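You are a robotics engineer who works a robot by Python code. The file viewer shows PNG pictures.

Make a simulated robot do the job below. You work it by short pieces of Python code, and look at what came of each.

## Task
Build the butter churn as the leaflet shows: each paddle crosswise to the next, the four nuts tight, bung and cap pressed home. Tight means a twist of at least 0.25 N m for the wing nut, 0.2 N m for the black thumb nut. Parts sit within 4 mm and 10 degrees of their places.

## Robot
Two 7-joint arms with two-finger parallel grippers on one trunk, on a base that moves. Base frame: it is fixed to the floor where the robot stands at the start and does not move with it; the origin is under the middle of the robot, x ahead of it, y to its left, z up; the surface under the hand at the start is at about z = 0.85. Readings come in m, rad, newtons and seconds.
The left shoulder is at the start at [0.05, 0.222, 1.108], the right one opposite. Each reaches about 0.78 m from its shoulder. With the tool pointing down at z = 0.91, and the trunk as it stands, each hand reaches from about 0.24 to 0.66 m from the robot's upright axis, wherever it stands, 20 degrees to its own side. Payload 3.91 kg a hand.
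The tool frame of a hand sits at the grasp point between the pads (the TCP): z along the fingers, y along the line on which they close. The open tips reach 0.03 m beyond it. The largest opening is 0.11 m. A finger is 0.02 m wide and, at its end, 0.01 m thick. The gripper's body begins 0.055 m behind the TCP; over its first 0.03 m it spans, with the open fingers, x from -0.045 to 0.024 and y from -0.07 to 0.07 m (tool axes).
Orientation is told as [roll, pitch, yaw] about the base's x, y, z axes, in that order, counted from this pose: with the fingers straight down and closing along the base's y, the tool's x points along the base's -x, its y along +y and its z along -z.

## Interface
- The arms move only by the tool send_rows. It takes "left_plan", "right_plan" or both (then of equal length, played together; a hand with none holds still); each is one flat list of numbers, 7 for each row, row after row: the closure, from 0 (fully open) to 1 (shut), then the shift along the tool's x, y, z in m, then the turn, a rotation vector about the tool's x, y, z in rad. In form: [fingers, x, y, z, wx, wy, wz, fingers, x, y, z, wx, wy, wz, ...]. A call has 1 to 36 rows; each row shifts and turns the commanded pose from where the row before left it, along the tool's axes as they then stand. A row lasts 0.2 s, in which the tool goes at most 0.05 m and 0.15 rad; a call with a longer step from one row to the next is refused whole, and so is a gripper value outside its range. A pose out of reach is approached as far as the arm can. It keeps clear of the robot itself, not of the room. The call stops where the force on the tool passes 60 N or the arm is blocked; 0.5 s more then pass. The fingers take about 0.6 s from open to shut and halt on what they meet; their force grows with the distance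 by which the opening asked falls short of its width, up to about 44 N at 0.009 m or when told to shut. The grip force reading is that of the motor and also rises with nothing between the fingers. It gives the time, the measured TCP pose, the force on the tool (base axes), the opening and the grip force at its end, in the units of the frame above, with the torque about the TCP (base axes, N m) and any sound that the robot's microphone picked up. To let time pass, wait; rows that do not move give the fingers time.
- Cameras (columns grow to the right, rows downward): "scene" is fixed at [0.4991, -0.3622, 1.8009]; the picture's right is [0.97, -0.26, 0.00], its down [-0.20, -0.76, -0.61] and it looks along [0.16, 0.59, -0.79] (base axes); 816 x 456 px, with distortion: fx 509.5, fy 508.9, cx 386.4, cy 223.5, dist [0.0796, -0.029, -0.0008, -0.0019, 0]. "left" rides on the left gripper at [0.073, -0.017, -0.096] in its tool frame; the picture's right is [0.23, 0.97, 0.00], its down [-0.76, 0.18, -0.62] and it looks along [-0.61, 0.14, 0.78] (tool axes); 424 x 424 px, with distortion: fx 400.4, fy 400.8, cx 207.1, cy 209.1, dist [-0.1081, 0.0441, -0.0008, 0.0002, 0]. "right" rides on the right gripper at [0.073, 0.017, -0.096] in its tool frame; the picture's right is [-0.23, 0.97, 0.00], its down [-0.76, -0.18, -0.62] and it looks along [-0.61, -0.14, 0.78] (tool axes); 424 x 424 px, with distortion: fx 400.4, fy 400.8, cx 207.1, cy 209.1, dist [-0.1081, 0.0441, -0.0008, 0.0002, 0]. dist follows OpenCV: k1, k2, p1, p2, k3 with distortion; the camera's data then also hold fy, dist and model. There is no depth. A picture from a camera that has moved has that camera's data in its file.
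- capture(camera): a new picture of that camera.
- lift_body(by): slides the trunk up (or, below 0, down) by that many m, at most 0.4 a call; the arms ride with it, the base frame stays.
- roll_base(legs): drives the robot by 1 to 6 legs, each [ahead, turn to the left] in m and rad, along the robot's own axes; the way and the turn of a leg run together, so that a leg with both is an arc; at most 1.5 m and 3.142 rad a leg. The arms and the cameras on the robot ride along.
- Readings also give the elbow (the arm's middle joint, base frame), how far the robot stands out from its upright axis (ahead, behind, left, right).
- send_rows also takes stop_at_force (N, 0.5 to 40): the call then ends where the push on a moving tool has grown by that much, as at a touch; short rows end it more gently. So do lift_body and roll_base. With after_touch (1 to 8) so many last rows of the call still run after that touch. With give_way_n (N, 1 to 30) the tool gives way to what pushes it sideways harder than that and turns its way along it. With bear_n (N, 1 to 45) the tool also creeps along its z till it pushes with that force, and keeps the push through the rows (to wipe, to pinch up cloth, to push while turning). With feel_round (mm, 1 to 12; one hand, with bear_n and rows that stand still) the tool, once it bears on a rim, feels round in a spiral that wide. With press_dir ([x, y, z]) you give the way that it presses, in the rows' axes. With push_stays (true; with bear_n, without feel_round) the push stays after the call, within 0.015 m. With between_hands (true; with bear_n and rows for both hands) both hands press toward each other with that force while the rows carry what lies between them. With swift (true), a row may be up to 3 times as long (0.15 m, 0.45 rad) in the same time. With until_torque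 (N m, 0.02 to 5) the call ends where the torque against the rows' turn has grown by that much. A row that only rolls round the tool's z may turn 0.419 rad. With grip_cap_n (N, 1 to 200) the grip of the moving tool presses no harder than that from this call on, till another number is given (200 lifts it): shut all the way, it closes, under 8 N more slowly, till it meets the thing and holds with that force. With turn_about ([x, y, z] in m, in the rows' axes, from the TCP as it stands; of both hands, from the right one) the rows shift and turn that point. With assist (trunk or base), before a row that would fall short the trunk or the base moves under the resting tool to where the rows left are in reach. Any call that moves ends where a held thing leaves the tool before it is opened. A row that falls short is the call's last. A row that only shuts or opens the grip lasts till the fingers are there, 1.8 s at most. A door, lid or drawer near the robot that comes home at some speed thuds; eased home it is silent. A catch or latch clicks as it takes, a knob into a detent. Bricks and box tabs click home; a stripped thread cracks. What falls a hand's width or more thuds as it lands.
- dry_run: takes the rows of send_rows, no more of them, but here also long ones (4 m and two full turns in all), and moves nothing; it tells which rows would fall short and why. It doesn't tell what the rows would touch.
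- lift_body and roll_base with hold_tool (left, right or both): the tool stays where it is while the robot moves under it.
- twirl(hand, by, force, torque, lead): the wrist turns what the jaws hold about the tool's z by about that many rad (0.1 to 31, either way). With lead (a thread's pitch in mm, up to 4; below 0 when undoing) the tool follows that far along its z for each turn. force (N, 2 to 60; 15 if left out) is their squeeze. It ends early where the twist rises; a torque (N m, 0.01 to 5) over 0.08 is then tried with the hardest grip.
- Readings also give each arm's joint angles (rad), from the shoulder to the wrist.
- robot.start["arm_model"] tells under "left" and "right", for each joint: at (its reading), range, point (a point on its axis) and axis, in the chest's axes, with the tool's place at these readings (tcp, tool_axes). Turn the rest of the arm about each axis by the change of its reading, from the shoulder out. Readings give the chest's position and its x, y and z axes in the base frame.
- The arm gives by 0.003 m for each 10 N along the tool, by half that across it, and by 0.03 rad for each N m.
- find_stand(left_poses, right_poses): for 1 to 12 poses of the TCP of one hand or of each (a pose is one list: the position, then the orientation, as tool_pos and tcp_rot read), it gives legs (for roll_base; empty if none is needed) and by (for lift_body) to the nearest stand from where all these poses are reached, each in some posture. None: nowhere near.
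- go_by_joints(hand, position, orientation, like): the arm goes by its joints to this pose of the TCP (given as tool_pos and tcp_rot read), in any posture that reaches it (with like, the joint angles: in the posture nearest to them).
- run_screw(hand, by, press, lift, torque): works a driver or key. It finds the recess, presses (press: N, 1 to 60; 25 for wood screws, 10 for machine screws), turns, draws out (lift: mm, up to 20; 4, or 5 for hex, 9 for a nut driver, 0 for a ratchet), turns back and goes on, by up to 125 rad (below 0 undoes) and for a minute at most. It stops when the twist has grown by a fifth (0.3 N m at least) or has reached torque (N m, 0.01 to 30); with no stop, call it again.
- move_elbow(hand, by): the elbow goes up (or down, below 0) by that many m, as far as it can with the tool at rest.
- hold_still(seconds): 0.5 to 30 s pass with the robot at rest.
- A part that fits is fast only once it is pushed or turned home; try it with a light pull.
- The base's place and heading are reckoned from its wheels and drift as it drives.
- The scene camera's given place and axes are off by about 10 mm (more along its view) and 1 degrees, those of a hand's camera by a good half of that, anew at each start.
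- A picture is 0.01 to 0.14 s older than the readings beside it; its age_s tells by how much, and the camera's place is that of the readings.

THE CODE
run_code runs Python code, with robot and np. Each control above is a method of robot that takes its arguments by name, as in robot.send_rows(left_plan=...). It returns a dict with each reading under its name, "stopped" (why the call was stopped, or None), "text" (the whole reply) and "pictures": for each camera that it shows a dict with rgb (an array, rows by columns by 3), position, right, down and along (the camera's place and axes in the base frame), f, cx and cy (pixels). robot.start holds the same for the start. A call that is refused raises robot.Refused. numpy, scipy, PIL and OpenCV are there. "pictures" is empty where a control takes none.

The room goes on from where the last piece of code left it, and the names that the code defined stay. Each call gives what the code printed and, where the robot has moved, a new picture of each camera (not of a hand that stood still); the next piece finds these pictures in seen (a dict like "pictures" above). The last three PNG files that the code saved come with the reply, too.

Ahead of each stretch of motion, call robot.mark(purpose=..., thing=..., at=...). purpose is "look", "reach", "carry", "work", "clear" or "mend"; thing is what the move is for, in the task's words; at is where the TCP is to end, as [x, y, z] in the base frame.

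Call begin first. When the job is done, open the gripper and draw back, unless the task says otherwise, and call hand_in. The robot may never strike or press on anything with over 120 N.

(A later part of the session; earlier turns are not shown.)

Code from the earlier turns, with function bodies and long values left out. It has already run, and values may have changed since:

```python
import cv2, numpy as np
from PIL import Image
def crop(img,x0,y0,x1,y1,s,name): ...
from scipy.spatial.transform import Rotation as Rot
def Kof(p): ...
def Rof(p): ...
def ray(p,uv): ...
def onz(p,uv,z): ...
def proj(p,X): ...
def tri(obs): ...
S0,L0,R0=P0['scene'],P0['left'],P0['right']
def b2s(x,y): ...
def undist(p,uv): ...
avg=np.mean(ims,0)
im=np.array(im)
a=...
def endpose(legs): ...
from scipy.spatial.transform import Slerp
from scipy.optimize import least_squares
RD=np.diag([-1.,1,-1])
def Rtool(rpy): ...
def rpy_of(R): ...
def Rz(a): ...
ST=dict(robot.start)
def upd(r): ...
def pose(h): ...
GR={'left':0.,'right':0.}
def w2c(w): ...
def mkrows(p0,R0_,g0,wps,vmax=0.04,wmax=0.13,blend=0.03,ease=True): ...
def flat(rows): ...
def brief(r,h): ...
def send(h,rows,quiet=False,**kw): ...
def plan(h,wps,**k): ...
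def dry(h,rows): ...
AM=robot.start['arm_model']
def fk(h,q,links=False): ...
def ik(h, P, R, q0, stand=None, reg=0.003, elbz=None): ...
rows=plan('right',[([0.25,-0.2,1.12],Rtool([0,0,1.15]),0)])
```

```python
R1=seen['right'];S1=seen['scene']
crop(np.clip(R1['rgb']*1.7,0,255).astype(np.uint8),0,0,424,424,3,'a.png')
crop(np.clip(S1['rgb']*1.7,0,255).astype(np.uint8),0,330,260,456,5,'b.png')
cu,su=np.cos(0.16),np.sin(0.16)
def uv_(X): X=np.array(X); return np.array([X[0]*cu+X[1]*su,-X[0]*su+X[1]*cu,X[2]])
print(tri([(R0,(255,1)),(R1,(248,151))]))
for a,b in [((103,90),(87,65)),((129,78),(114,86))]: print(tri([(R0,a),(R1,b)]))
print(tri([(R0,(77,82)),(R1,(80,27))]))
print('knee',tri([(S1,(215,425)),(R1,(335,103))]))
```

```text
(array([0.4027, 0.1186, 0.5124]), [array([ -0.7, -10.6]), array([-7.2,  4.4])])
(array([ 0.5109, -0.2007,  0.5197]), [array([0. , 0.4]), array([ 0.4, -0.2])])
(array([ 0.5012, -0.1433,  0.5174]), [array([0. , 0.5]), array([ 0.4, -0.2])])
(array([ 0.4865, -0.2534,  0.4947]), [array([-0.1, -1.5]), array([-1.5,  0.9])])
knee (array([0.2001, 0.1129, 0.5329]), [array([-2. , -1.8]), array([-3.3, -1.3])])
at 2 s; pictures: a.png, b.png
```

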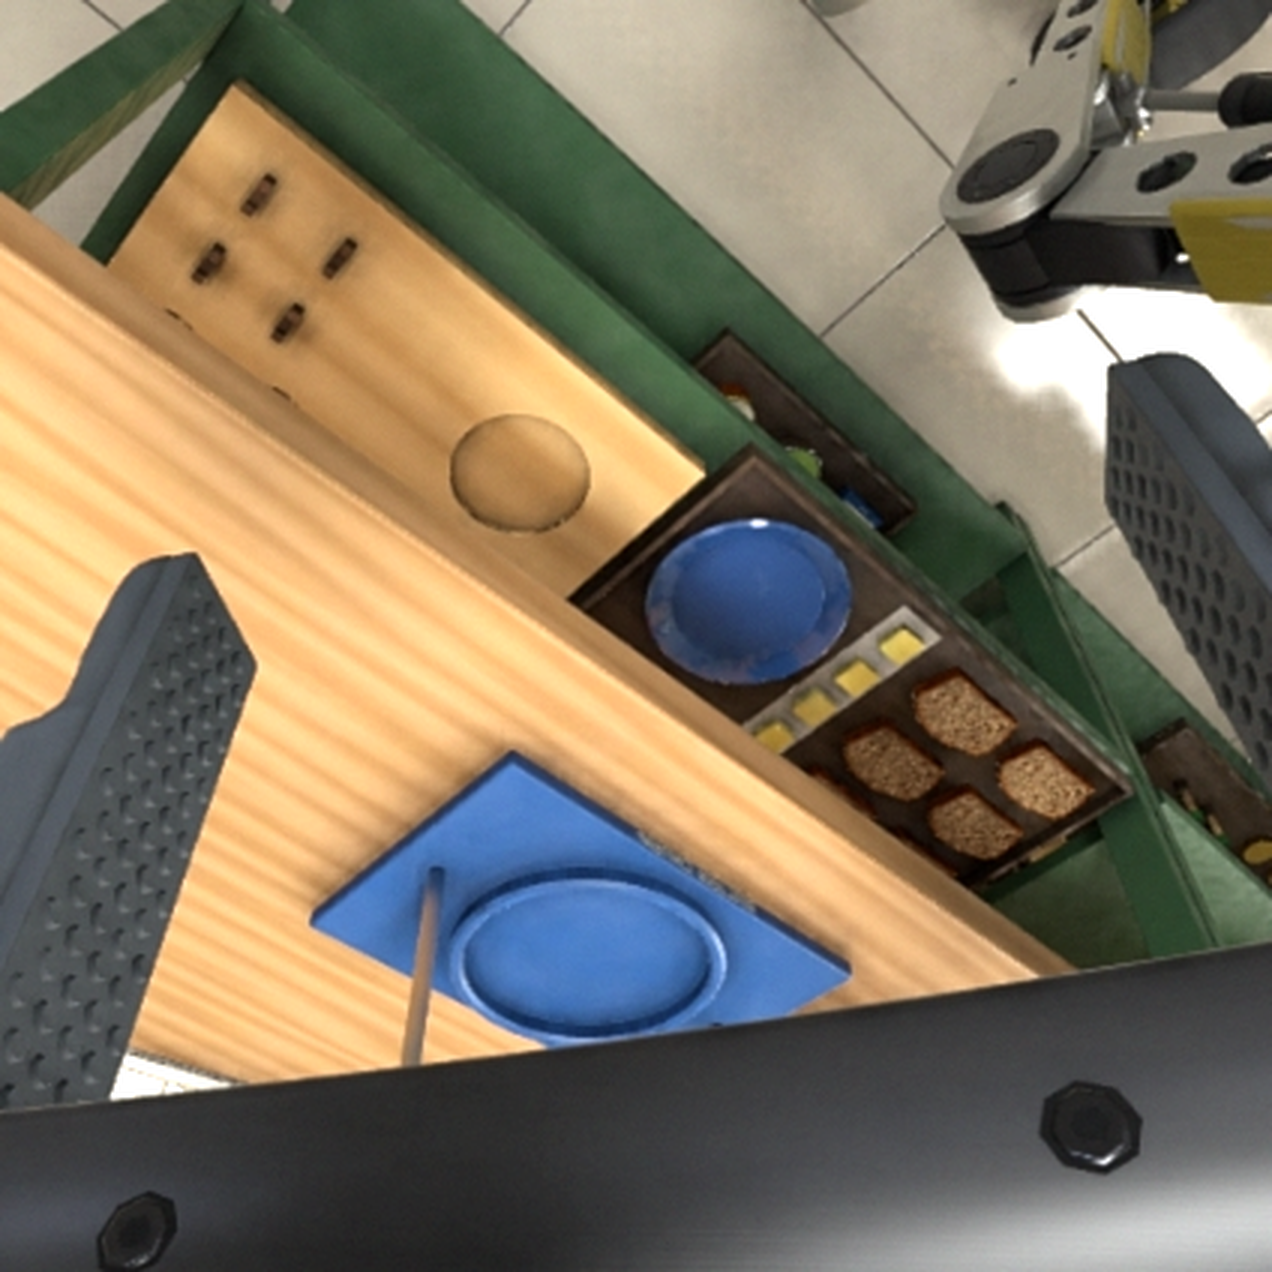

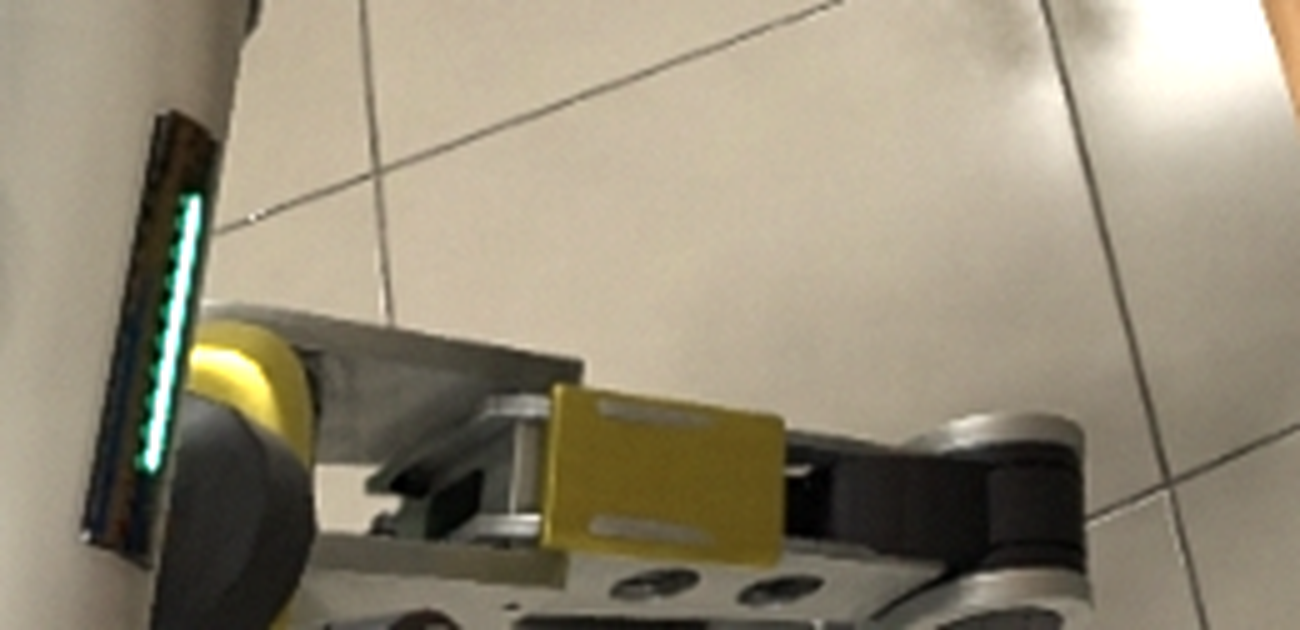

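```python
for z in [0.47,0.49]: print('upper',z,[uv_(onz(R1,(x/3,y/3),z)) for x,y in [(255,5),(690,365),(1130,760)]])
for z in [0.0,0.08,0.12,0.16]: print('lower',z,[uv_(onz(R1,(x/3,y/3),z)) for x,y in [(470,5),(820,340),(990,505)]])
print('leg foot',uv_(onz(R1,(1003/3,503/3),0)), 'thing',onz(R1,(278,3),0.0),onz(R1,(278,3),0.05),'wheel',onz(R1,(1170/3,85/3),0.05),onz(R1,(1260/3,20/3),0.05))
def xy_(u,v,z=0): return np.array([u*cu-v*su,u*su+v*cu,z])
TA=0.16
for uR,vR,hd in [(0.075,0.38,-70),(0.075,0.42,-77)]:
  c=xy_(uR,vR);stand=(c[0],c[1],TA+np.radians(hd),1.17)
  print(stand)
  q0=np.array(ST['left_joint angles'])
  for n,(u,v,z,yaw,tilt) in dict(jar=(0.78,0.48,1.0,90,0),jar2=(0.835,0.425,1.0,0,0),shaft=(0.61,0.525,1.04,0,0),pad1=(0.65,0.39,0.89,0,0),pad2=(0.94,0.463,0.89,0,25),pad3=(0.89,0.227,0.89,0,20),bung=(0.93,0.555,0.89,10,28),pin=(0.93,0.363,0.89,0,25),bridge=(0.874,0.28,0.89,0,10),wn1=(0.86,0.335,0.89,0,0),wsp2=(0.47,0.34,0.89,0,0),tn2=(0.477,0.24,0.89,0,0),asm=(0.52,0.03,1.08,0,0),asm2=(0.52,0.03,1.08,-90,0),rod=(0.52,-0.06,1.06,-45,0),asmT=(0.52,0.03,1.06,-45,25)).items():
    q,e,el=ik('left',xy_(u,v,z),Rtool([0,-np.radians(tilt),TA+np.radians(yaw)]),q0,stand,reg=0.001)
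    print(n,np.round(q,2),round(e,4),uv_(el))
```

```text
upper 0.47 [array([ 0.4048, -0.3453,  0.47  ]), array([ 0.3925, -0.0004,  0.47  ]), array([0.3846, 0.5534, 0.47  ])]
upper 0.49 [array([ 0.3983, -0.3438,  0.49  ]), array([ 0.3863, -0.008 ,  0.49  ]), array([0.3787, 0.5308, 0.49  ])]
lower 0.0 [array([ 0.4209, -0.2336,  0.    ]), array([0.4184, 0.261 , 0.    ]), array([0.4141, 0.5726, 0.    ])]
lower 0.08 [array([ 0.4038, -0.2371,  0.08  ]), array([0.4014, 0.2249, 0.08  ]), array([0.3974, 0.516 , 0.08  ])]
lower 0.12 [array([ 0.3952, -0.2388,  0.12  ]), array([0.393 , 0.2069, 0.12  ]), array([0.3891, 0.4878, 0.12  ])]
lower 0.16 [array([ 0.3867, -0.2406,  0.16  ]), array([0.3845, 0.1889, 0.16  ]), array([0.3808, 0.4595, 0.16  ])]
leg foot [0.4012 0.5817 0.    ] thing [0.1826 0.0438 0.    ] [0.1835 0.0314 0.05  ] wheel [-0.0397  0.2737  0.05  ] [-0.1311  0.268   0.05  ]
(np.float64(0.01350112773975854), np.float64(0.3870952331788067), np.float64(-1.0617304763960307), 1.17)
jar [ 0.19  2.2  -1.23  1.33  2.59 -1.01  1.76] 0.0 [0.5294 0.5174 1.3283]
jar2 [ 0.27  1.89 -0.84  0.99  2.15 -1.32  0.38] 0.0 [0.5677 0.515  1.2513]
shaft [ 1.74  2.55 -1.36  2.06  1.59 -1.91  0.73] 0.0001 [0.3935 0.6904 1.1349]
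pad1 [ 0.09  2.17 -1.12  1.95  2.1  -0.54  0.9 ] 0.0 [0.54   0.5014 1.3226]
pad2 [-0.28  1.45  0.02  0.59  1.61 -0.9   0.26] 0.0 [0.5816 0.5015 1.1294]
pad3 [ 0.8   1.08 -0.44  0.7   0.82 -1.29  0.67] 0.0 [0.5843 0.386  1.0797]
bung [-0.75  1.26  0.81  0.65  1.25 -0.95  0.33] 0.0 [0.5575 0.5466 1.1051]
pin [ 0.27  1.33 -0.21  0.73  1.15 -1.06  0.52] 0.0 [0.5849 0.4707 1.1029]
bridge [ 0.68  1.18 -0.36  0.71  1.02 -1.41  0.57] 0.0 [0.5878 0.4182 1.0886]
wn1 [ 0.63  1.25 -0.33  0.6   1.16 -1.53  0.42] 0.0001 [0.5896 0.4344 1.0992]
wsp2 [ 0.18  2.05 -0.98  2.49  1.31 -0.74  1.95] 0.0158 [0.5532 0.5121 1.2912]
tn2 [-0.24  1.58 -0.16  2.36  1.29 -1.29  2.05] 0.0 [0.5872 0.4928 1.1655]
asm [-0.67  2.54  0.45  1.54  2.35 -1.22  1.59] 0.0 [0.5109 0.3057 1.355 ]
asm2 [-0.74  2.44  0.62  1.54  2.2  -1.31  0.1 ] 0.0 [0.5317 0.3117 1.332 ]
rod [-1.13  2.55  1.03  1.15  2.01 -1.45  0.87] 0.0083 [0.5253 0.2394 1.2694]
asmT [-0.62  2.37  0.53  1.93  1.64 -1.01  1.35] 0.0 [0.5376 0.3442 1.3396]
(np.float64(0.007128399475188701), np.float64(0.4265843245138317), np.float64(-1.183903524035634), 1.17)
jar [ 0.24  2.24 -1.39  1.36  2.68 -0.98  1.74] 0.0 [0.5331 0.5124 1.3361]
jar2 [ 0.39  1.97 -1.1   1.    2.27 -1.26  0.37] 0.0 [0.5704 0.5128 1.2648]
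shaft [ 1.76  2.55 -1.35  2.03  1.58 -1.99  0.81] 0.0193 [0.4291 0.6885 1.1296]
pad1 [ 0.11  2.2  -1.23  1.96  2.2  -0.48  0.87] 0.0 [0.5452 0.4885 1.3303]
pad2 [-0.67  1.31  0.7   0.64  1.31 -0.99  0.3 ] 0.0 [0.5796 0.5144 1.1096]
pad3 [ 0.7   1.16 -0.39  0.67  0.88 -1.27  0.7 ] 0.0 [0.5875 0.3901 1.0866]
bung [ 0.43  1.72 -1.79  0.7   2.84 -0.53  0.08] 0.0001 [0.589  0.5024 1.1916]
pin [-0.22  1.47 -0.07  0.74  1.47 -0.93  0.6 ] 0.0 [0.594  0.4755 1.1351]
bridge [ 0.51  1.28 -0.29  0.7   1.13 -1.38  0.61] 0.0 [0.5924 0.4252 1.0986]
wn1 [ 0.37  1.35 -0.23  0.6   1.33 -1.48  0.46] 0.0001 [0.5943 0.4436 1.1108]
wsp2 [ 0.23  2.08 -1.05  2.49  1.3  -0.71  2.04] 0.0136 [0.5603 0.5008 1.2979]
tn2 [-0.06  1.75 -0.42  2.33  1.36 -1.1   2.12] 0.0 [0.5942 0.4673 1.214 ]
asm [-0.64  2.49  0.35  1.48  2.36 -1.23  1.58] 0.0 [0.5091 0.3065 1.3523]
asm2 [-0.72  2.37  0.56  1.49  2.18 -1.34  0.11] 0.0 [0.5338 0.3131 1.3246]
rod [-1.11  2.55  0.89  0.99  2.11 -1.46  0.8 ] 0.0 [0.5057 0.2275 1.2714]
asmT [-0.59  2.29  0.47  1.89  1.63 -1.05  1.35] 0.0 [0.5435 0.3465 1.3294]
at 2 s; pictures: none, as the robot has not moved
```

```python
robot.mark(purpose='reach',thing='jar',at=[0.45,0.13,1.17])
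r=upd(robot.lift_body(by=0.1)); print(r['text'])
r=upd(robot.roll_base(legs=[[0,np.radians(-95)+TA*0+0.16],[-0.43,0]])); print(r['text'])
```

```text
t: 4.2
left_tool_pos: [0.3374, 0.4423, 1.1718]
left_tcp_rot: [-0.001, 0.001, 0.0]
left_force: [0.5, -0.2, -0.1]
left_wrist_torque: [-0.02, 0.0, 0.01]
left_grip_width: 0.11
left_grasp_force: 0.0
left_joint angles: [0.075, 1.873, 0.201, 1.803, 1.936, -1.758, 0.286]
left_elbow: [0.0648, 0.5034, 1.3003]
right_tool_pos: [0.2498, -0.1974, 1.2165]
right_tcp_rot: [0.002, 0.004, 1.151]
right_force: [0.0, -0.1, 0.1]
right_wrist_torque: [-0.03, -0.01, 0.03]
right_grip_width: 0.1098
right_grasp_force: 0.2
right_joint angles: [2.04, 0.99, -1.218, 2.272, -0.85, 1.927, -2.826]
right_elbow: [0.2041, -0.4597, 1.2922]
trunk travel left (down, up): [-0.45, 0.032]
robot x, y, heading: [-0.0021, -0.0023, -0.004]
stands out: [0.383, 0.293, 0.57, 0.526]
chest position: [-0.0002, 0.0002, 1.2067]
chest axes: [[1.0, 0.0, -0.0001], [0.0, 1.0, 0.0], [0.0001, 0.0, 1.0]]
t: 10.7
left_tool_pos: [0.433, 0.1219, 1.1726]
left_tcp_rot: [0.001, 0.0, -1.466]
left_force: [-0.1, 0.9, -0.7]
left_wrist_torque: [0.01, -0.01, -0.02]
left_grip_width: 0.11
left_grasp_force: 0.0
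left_joint angles: [0.073, 1.874, 0.201, 1.803, 1.936, -1.759, 0.286]
left_elbow: [0.4677, 0.4029, 1.3014]
right_tool_pos: [-0.215, 0.1417, 1.2169]
right_tcp_rot: [0.001, 0.003, -0.315]
right_force: [0.5, 0.8, 0.4]
right_wrist_torque: [-0.03, 0.04, 0.0]
right_grip_width: 0.1098
right_grasp_force: 0.0
right_joint angles: [2.04, 0.988, -1.216, 2.271, -0.85, 1.929, -2.826]
right_elbow: [-0.4831, 0.1575, 1.2966]
trunk travel left (down, up): [-0.45, 0.033]
robot x, y, heading: [-0.0443, 0.4068, -1.466]
stands out: [0.383, 0.293, 0.57, 0.525]
chest position: [-0.0442, 0.4109, 1.2075]
chest axes: [[0.1054, -0.9944, 0.0002], [0.9944, 0.1054, 0.0], [0.0, 0.0002, 1.0]]
at 11 s; pictures: scene, right, left
```

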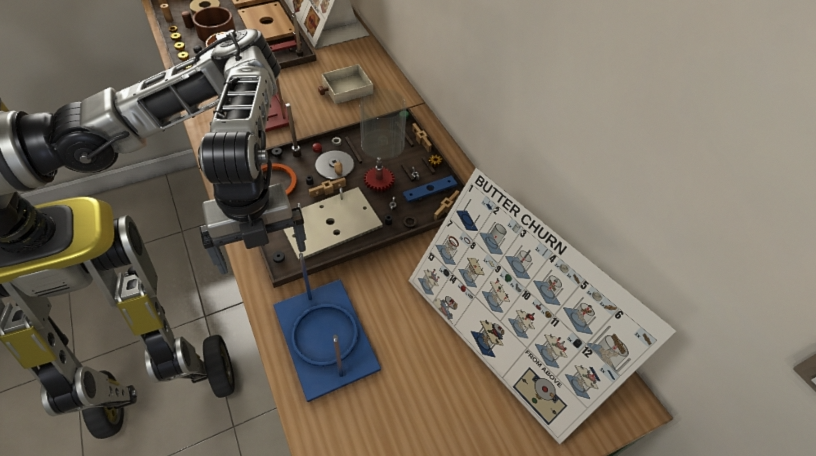

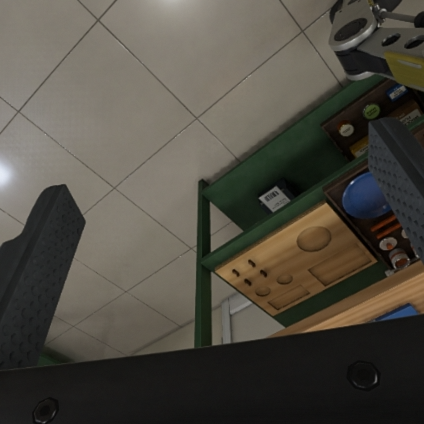

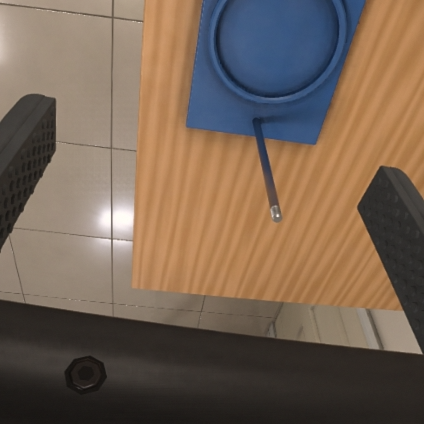

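```python
S2=seen['scene'];L1=seen['left'];R2=seen['right']
crop(np.clip(S2['rgb']*1.6,0,255).astype(np.uint8),0,170,300,456,4,'a.png')
c=np.array(ST['chest position']);C=np.array(ST['chest axes']).T
def loc(X): return C.T@(X-np.array([c[0],c[1],0]))
print('robot uv',uv_(c))
for n,uv,z in [('Lwheel centre outer',(231,367),0.09),('Lwheel top',(214,338),0.17),('Lwheel front',(226,397),0.06),('Rwheel',(103,420),0.08),('Lknee',(166,376),0.5),('pelvis',(112,215),0.9),('hip',(158,262),0.75)]:
    X=onz(S2,uv,z);print(n,uv_(X),loc(X))
print('table edge L',[uv_(onz(L1,p,0.85)) for p in [(145,5),(133,287)]])
print(tri([(L1,(276,213)),(S0,(336,337))]),tri([(L1,(276,213)),(R0,(221,267))]))
print(tri([(L1,(187,126)),(R0,(177,123))]))
print('shelf',uv_(onz(R2,(203,180),0)),uv_(onz(R2,(203,260),0.48)))
```

```text
robot uv [0.0218 0.4127 1.2075]
Lwheel centre outer [0.2334 0.4207 0.09  ] [-0.0195  0.2108  0.09  ]
Lwheel top [0.2146 0.5061 0.17  ] [-0.1037  0.1874  0.17  ]
Lwheel front [0.1907 0.339  0.06  ] [0.0644 0.1726 0.06  ]
Rwheel [-0.1756  0.4229  0.08  ] [ 0.0006 -0.1977  0.08  ]
Lknee [0.1263 0.2613 0.5   ] [0.1456 0.1125 0.5   ]
pelvis [0.1766 0.4711 0.9   ] [-0.0666  0.1513  0.9   ]
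hip [0.2151 0.4254 0.75  ] [-0.0231  0.1922  0.75  ]
table edge L [array([0.3865, 0.0337, 0.85  ]), array([ 0.4004, -0.3812,  0.85  ])]
(array([0.5194, 0.0176, 1.0206]), [array([-6.5, -0.6]), array([ 2.5, -1.9])]) (array([0.524 , 0.0197, 1.0238]), [array([0.4, 1.4]), array([ 0.6, -1.2])])
(array([ 0.4533, -0.0108,  0.8636]), [array([0.5, 1.2]), array([ 0.7, -1.1])])
shelf [ 0.4246 -0.3665  0.    ] [ 0.3959 -0.3367  0.48  ]
at 11 s; pictures: a.png
```

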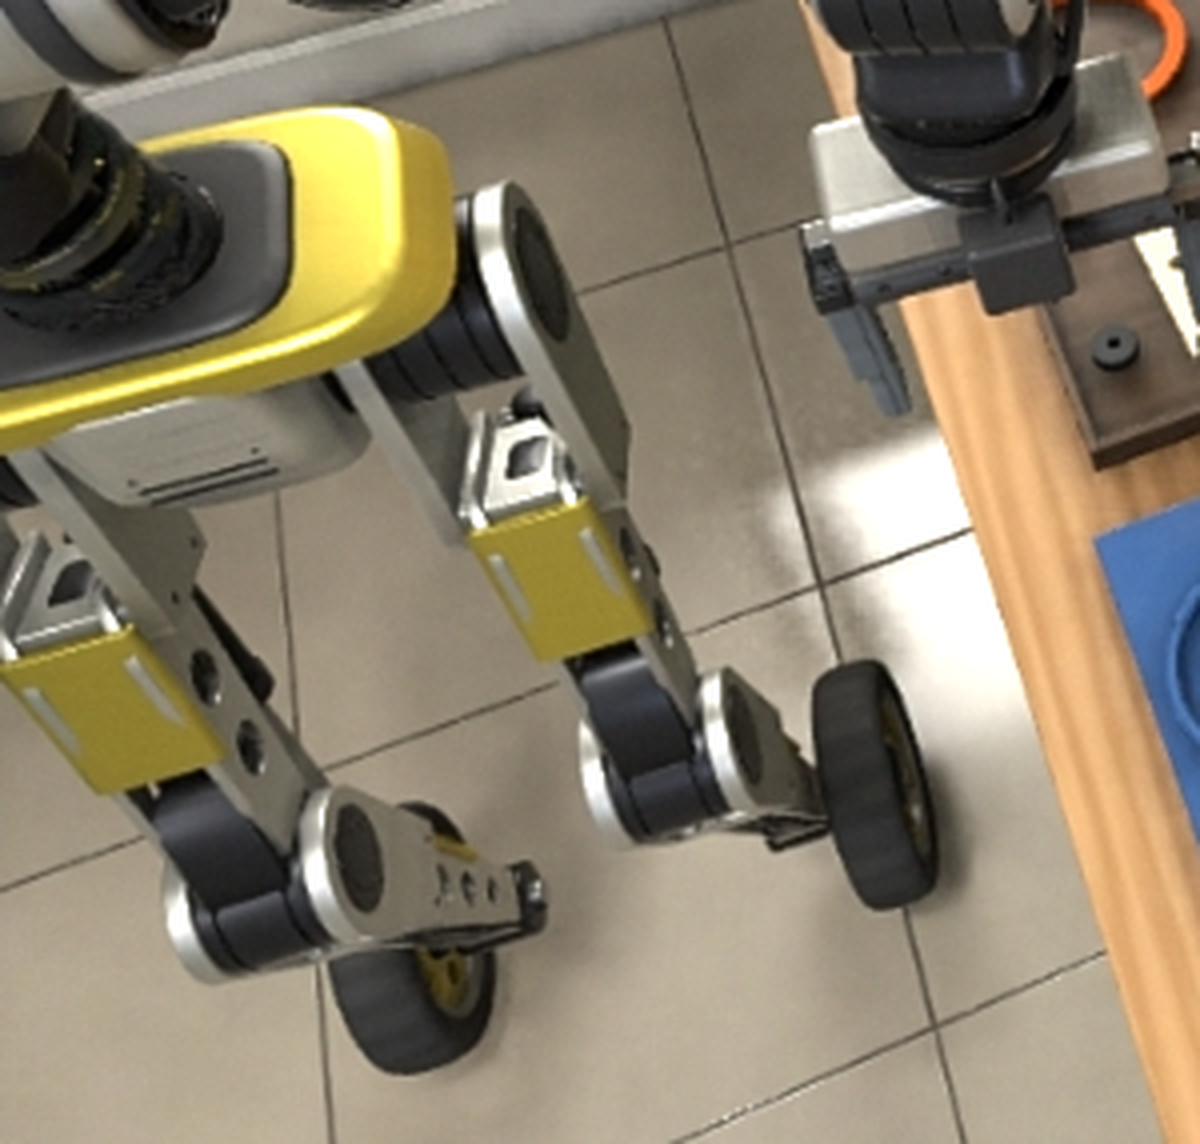

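```python
robot.mark(purpose='reach',thing='jar',at=[0.58,0.36,1.17])
r=upd(robot.roll_base(legs=[[0,np.radians(49)],[0.082,0],[0,np.radians(-18)]])); print(r['text'])
c=np.array(ST['chest position']);C=np.array(ST['chest axes']).T
print(uv_(c),uv_(c+C@[0.05,0.222,0]),np.degrees(ST['robot x, y, heading'][2]-TA))
```

```text
t: 15.2
left_tool_pos: [0.5774, 0.3417, 1.1735]
left_tcp_rot: [0.0, -0.001, -0.956]
left_force: [-0.4, -0.1, 0.4]
left_wrist_torque: [-0.02, 0.03, 0.03]
left_grip_width: 0.11
left_grasp_force: 0.0
left_joint angles: [0.073, 1.874, 0.202, 1.805, 1.937, -1.758, 0.286]
left_elbow: [0.4692, 0.6029, 1.3015]
right_tool_pos: [0.003, 0.0449, 1.2179]
right_tcp_rot: [-0.002, 0.004, 0.196]
right_force: [0.3, 0.5, -0.7]
right_wrist_torque: [0.02, 0.03, -0.01]
right_grip_width: 0.1098
right_grasp_force: 0.0
right_joint angles: [2.039, 0.986, -1.215, 2.269, -0.852, 1.929, -2.826]
right_elbow: [-0.2377, -0.0718, 1.2944]
trunk travel left (down, up): [-0.45, 0.033]
robot x, y, heading: [0.0216, 0.3598, -0.958]
stands out: [0.383, 0.293, 0.57, 0.525]
chest position: [0.0202, 0.3627, 1.2078]
chest axes: [[0.5769, -0.8168, 0.0001], [0.8168, 0.5769, 0.0002], [-0.0002, 0.0, 1.0]]
[0.0777 0.3548 1.2078] [0.2991 0.4075 1.2078] -64.05668149562604
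at 15 s; pictures: scene, right, left
```

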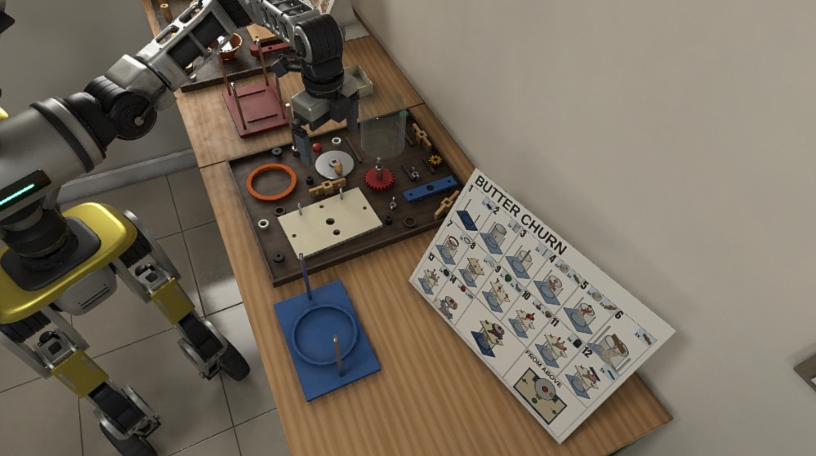

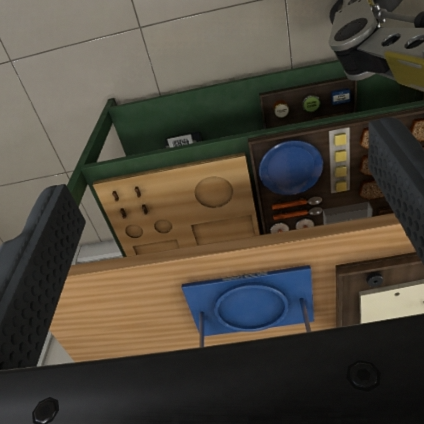

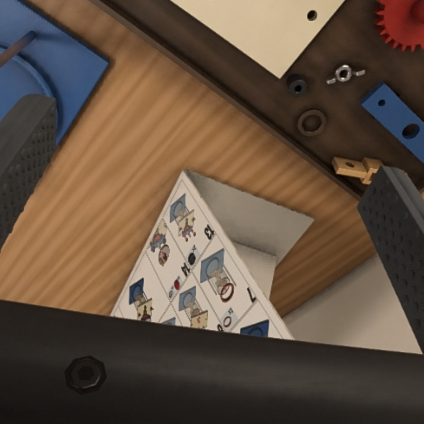

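```python
T=xy_
def RT(yaw,tilt=0,roll=0): return Rtool([np.radians(roll),-np.radians(tilt),TA+np.radians(yaw)])
PICS={}
def keep(name,r=None,h='left',n=1):
    ims=[]
    for i in range(n):
        r=upd(robot.capture(camera=h)) ; ims.append(r['pictures'][h]['rgb'].astype(np.float32))
    p=dict(r['pictures'][h]); p['rgb']=np.clip(np.mean(ims,0)+0.5,0,255).astype(np.uint8)
    p['P'],p['R']=pose(h); p['w']=ST[h+'_grip_width']; p['hand']=h
    PICS[name]=p; return p
r=robot.capture(camera='left'); print(r.keys()); print(r['text'])
p=keep('s0',n=3)
print(p['R'].T@(p['position']-p['P']), p['R'].T@Rof(p))
rows=plan('left',[(T(0.63,0.38,1.14),RT(-5),0.3)])
dry('left',rows)
```

```text
dict_keys(['stopped', 'text', 'taken', 'pictures'])
taken
[ 0.0724 -0.0179 -0.0948] [[ 0.226  -0.7621 -0.6067]
 [ 0.9741  0.1766  0.141 ]
 [-0.0004 -0.6229  0.7823]]
9 rows; every row is in reach
at 15 s; pictures: scene
```

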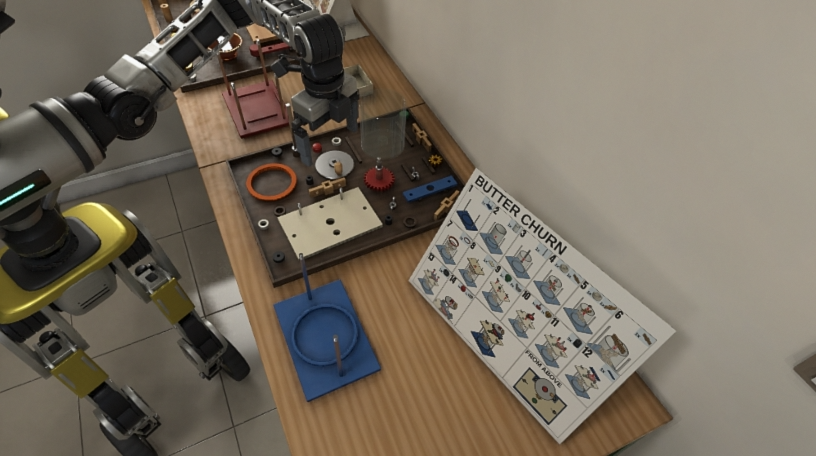

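```python
robot.mark(purpose='reach',thing='jar',at=list(T(0.78,0.48,1.0)))
rows=plan('left',[(T(0.63,0.38,1.14),RT(-5),0.0)])
r=send('left',rows)
p=keep('s1',n=4)
print(p['R'].T@(p['position']-p['P']), p['R'].T@Rof(p))
def show(p,name,box=(0,0,424,424),s=3,gain=1.3):
    crop(np.clip(p['rgb'].astype(float)*gain,0,255).astype(np.uint8),*box,s,name)
show(PICS['s0'],'a.png');show(p,'b.png')
```

```text
t=17.4 left pos [0.5607 0.4765 1.1391] rot [-0.001 -0.001  0.077] F [-0.6, 0.5, -0.8] T [0.0, 0.0, -0.02] w 0.11 gf 0.0 elb [0.3622, 0.6872, 1.3351] stopped: None
    left joints allow a turn about the tool's z of: [4.014, -2.269]
[ 0.0729 -0.0186 -0.0946] [[ 0.2281 -0.7602 -0.6084]
 [ 0.9736  0.1774  0.1433]
 [-0.001  -0.625   0.7806]]
at 17 s; pictures: scene, left, a.png, b.png
```

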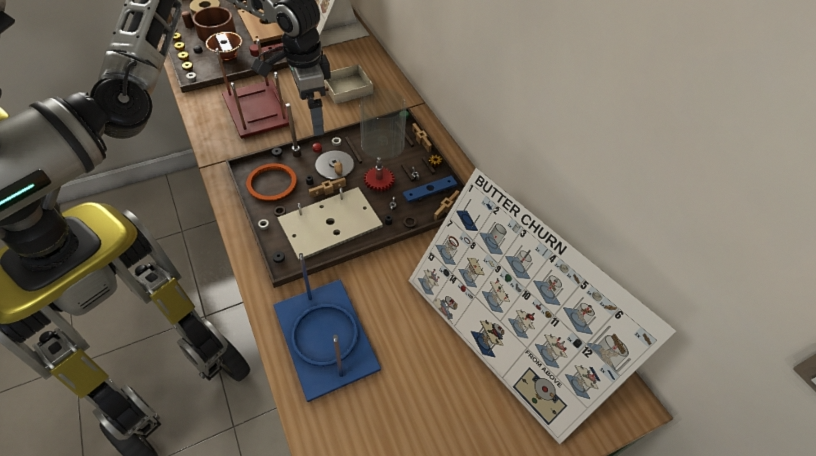

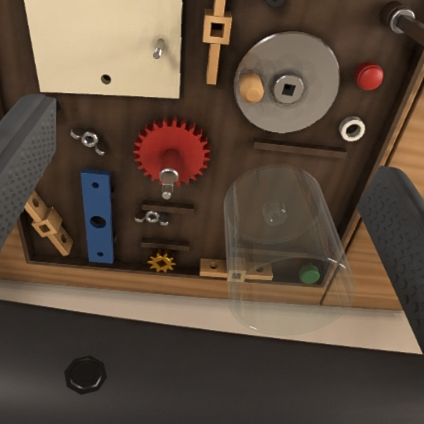

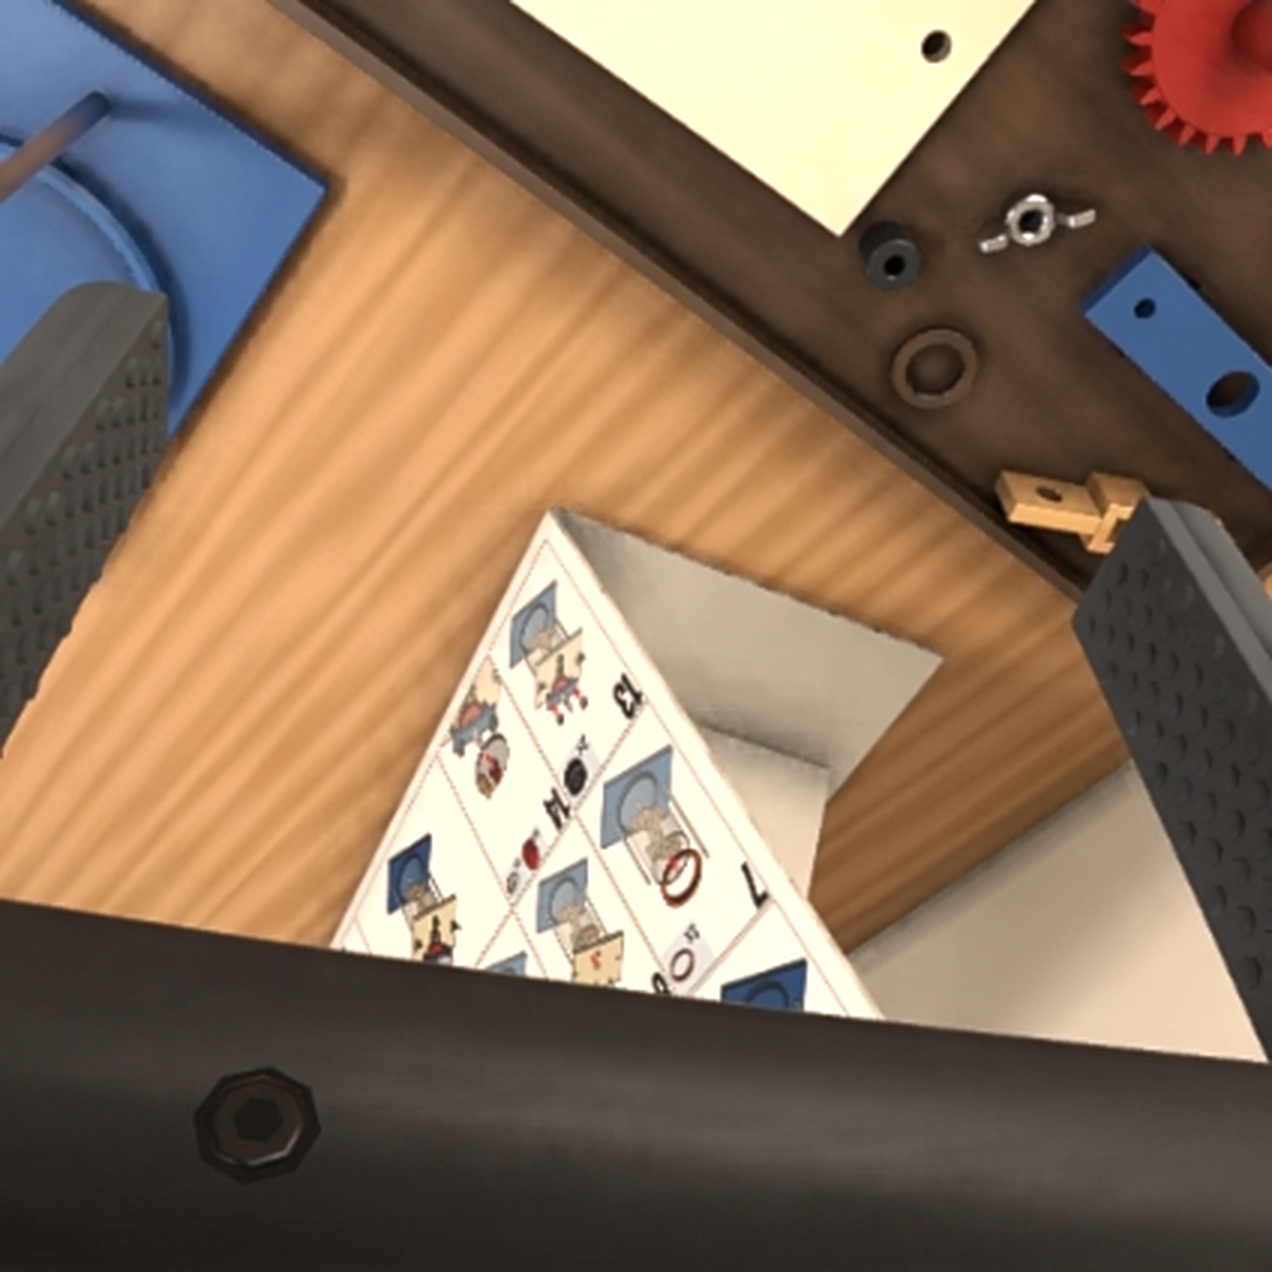

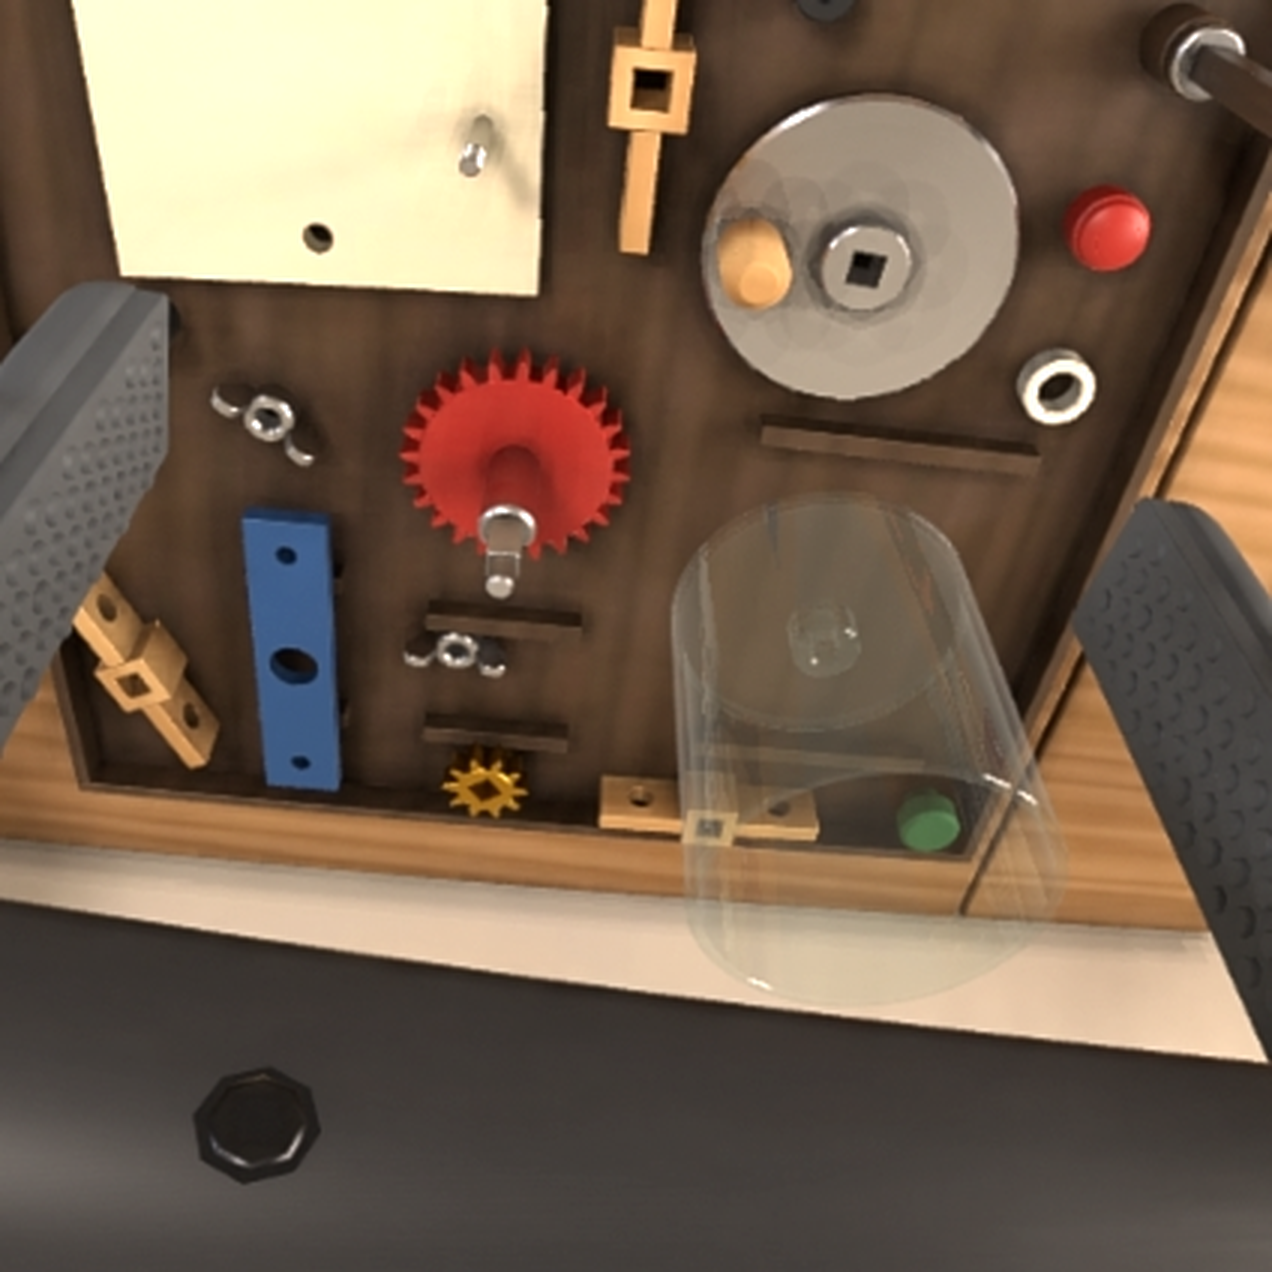

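```python
def k3(x,y,s=3,x0=0,y0=0): return (x0+(x+0.5)/s-0.5,y0+(y+0.5)/s-0.5)
s0,s1=PICS['s0'],PICS['s1']
for n,a,b in [('lidhole',(936,46),(318,237)),('lidcorner',(840,236),(120,275)),('wn2',(1030,220),(268,418)),('brh1',(1144,308),(286,555)),('brh',(1233,393),(294,665))]:
    X,e=tri([(s0,k3(*a)),(s1,k3(*b))]);print(n,uv_(X),e)
for x in [0.01,-0.01]:
  for y in [-0.055,0.055]:
    print(x,y,(proj(s1,s1['P']+s1['R']@[x,y,0.03])+0.5)*3)
def circ(c,r,n=90,a0=0,a1=2*np.pi):
    a=np.linspace(a0,a1,n,endpoint=False); return np.array(c)+r*np.c_[np.cos(a),np.sin(a),0*a]
def fitcirc2(P):
    A=np.c_[2*P[:,:2],np.ones(len(P))];s=np.linalg.lstsq(A,(P[:,:2]**2).sum(1),rcond=None)[0]
    return s[:2],np.sqrt(s[2]+s[0]**2+s[1]**2)
for z in [0.855,0.86]:
    cc,rr=fitcirc2(onz(s1,[k3(*q) for q in [(672,612),(700,540),(770,500),(840,490),(910,508),(960,560),(740,712),(820,730)]],z));print('bottom',z,uv_([*cc,z]),rr)
for z in [0.97,0.98,0.99,1.0]:
    cc,rr=fitcirc2(onz(s1,[k3(*q) for q in [(687,900),(715,955),(760,985),(870,1005),(980,975),(1050,915),(1062,860),(1025,797),(930,767),(820,785)]],z));print('rim',z,uv_([*cc,z]),rr)
```

```text
lidhole [0.7002 0.2977 0.8823] [array([-2.3, -0.9]), array([0.8, 2.5])]
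lidcorner [0.7187 0.2372 0.8858] [array([-2.1, -0.9]), array([0.8, 2.4])]
wn2 [0.7644 0.281  0.8828] [array([-1.9, -0.7]), array([0.7, 1.9])]
brh1 [0.8156 0.2871 0.8886] [array([-1.8, -0.6]), array([0.6, 1.7])]
brh [0.868  0.2886 0.8878] [array([-1.8, -0.7]), array([0.6, 1.6])]
0.01 -0.055 [172.9394 299.547 ]
0.01 0.055 [1085.5066  491.5047]
-0.01 -0.055 [171.4709 452.3278]
-0.01 0.055 [1017.9323  615.6536]
bottom 0.855 [0.8386 0.4905 0.855 ] 0.0604944049464595
bottom 0.86 [0.8348 0.4889 0.86  ] 0.05969548253565575
rim 0.97 [0.8702 0.5051 0.97  ] 0.0643995888839089
rim 0.98 [0.8582 0.4999 0.98  ] 0.06195650888073072
rim 0.99 [0.8463 0.4947 0.99  ] 0.059513428877544655
rim 1.0 [0.8343 0.4896 1.    ] 0.0570703488743643
at 17 s; pictures: none, as the robot has not moved
```

```python
rows=plan('left',[(T(0.828,0.433,1.07),RT(-5),w2c(0.04))])
dry('left',rows)
r=send('left',rows)
p=keep('s2',n=4)
print(p['R'].T@(p['position']-p['P']), p['R'].T@Rof(p))
show(p,'a.png')
```

```text
7 rows; every row is in reach
t=19.2 left pos [0.749  0.5579 1.0688] rot [-0.003  0.007  0.066] F [-0.1, 0.4, -0.4] T [-0.02, -0.02, 0.0] w 0.0397 gf 0.0 elb [0.4711, 0.6238, 1.2414] stopped: None
    left joints allow a turn about the tool's z of: [3.316, -2.618]
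[ 0.0723 -0.0175 -0.0953] [[ 0.2282 -0.7626 -0.6052]
 [ 0.9736  0.1783  0.1425]
 [-0.0008 -0.6218  0.7832]]
at 19 s; pictures: scene, left, a.png
```

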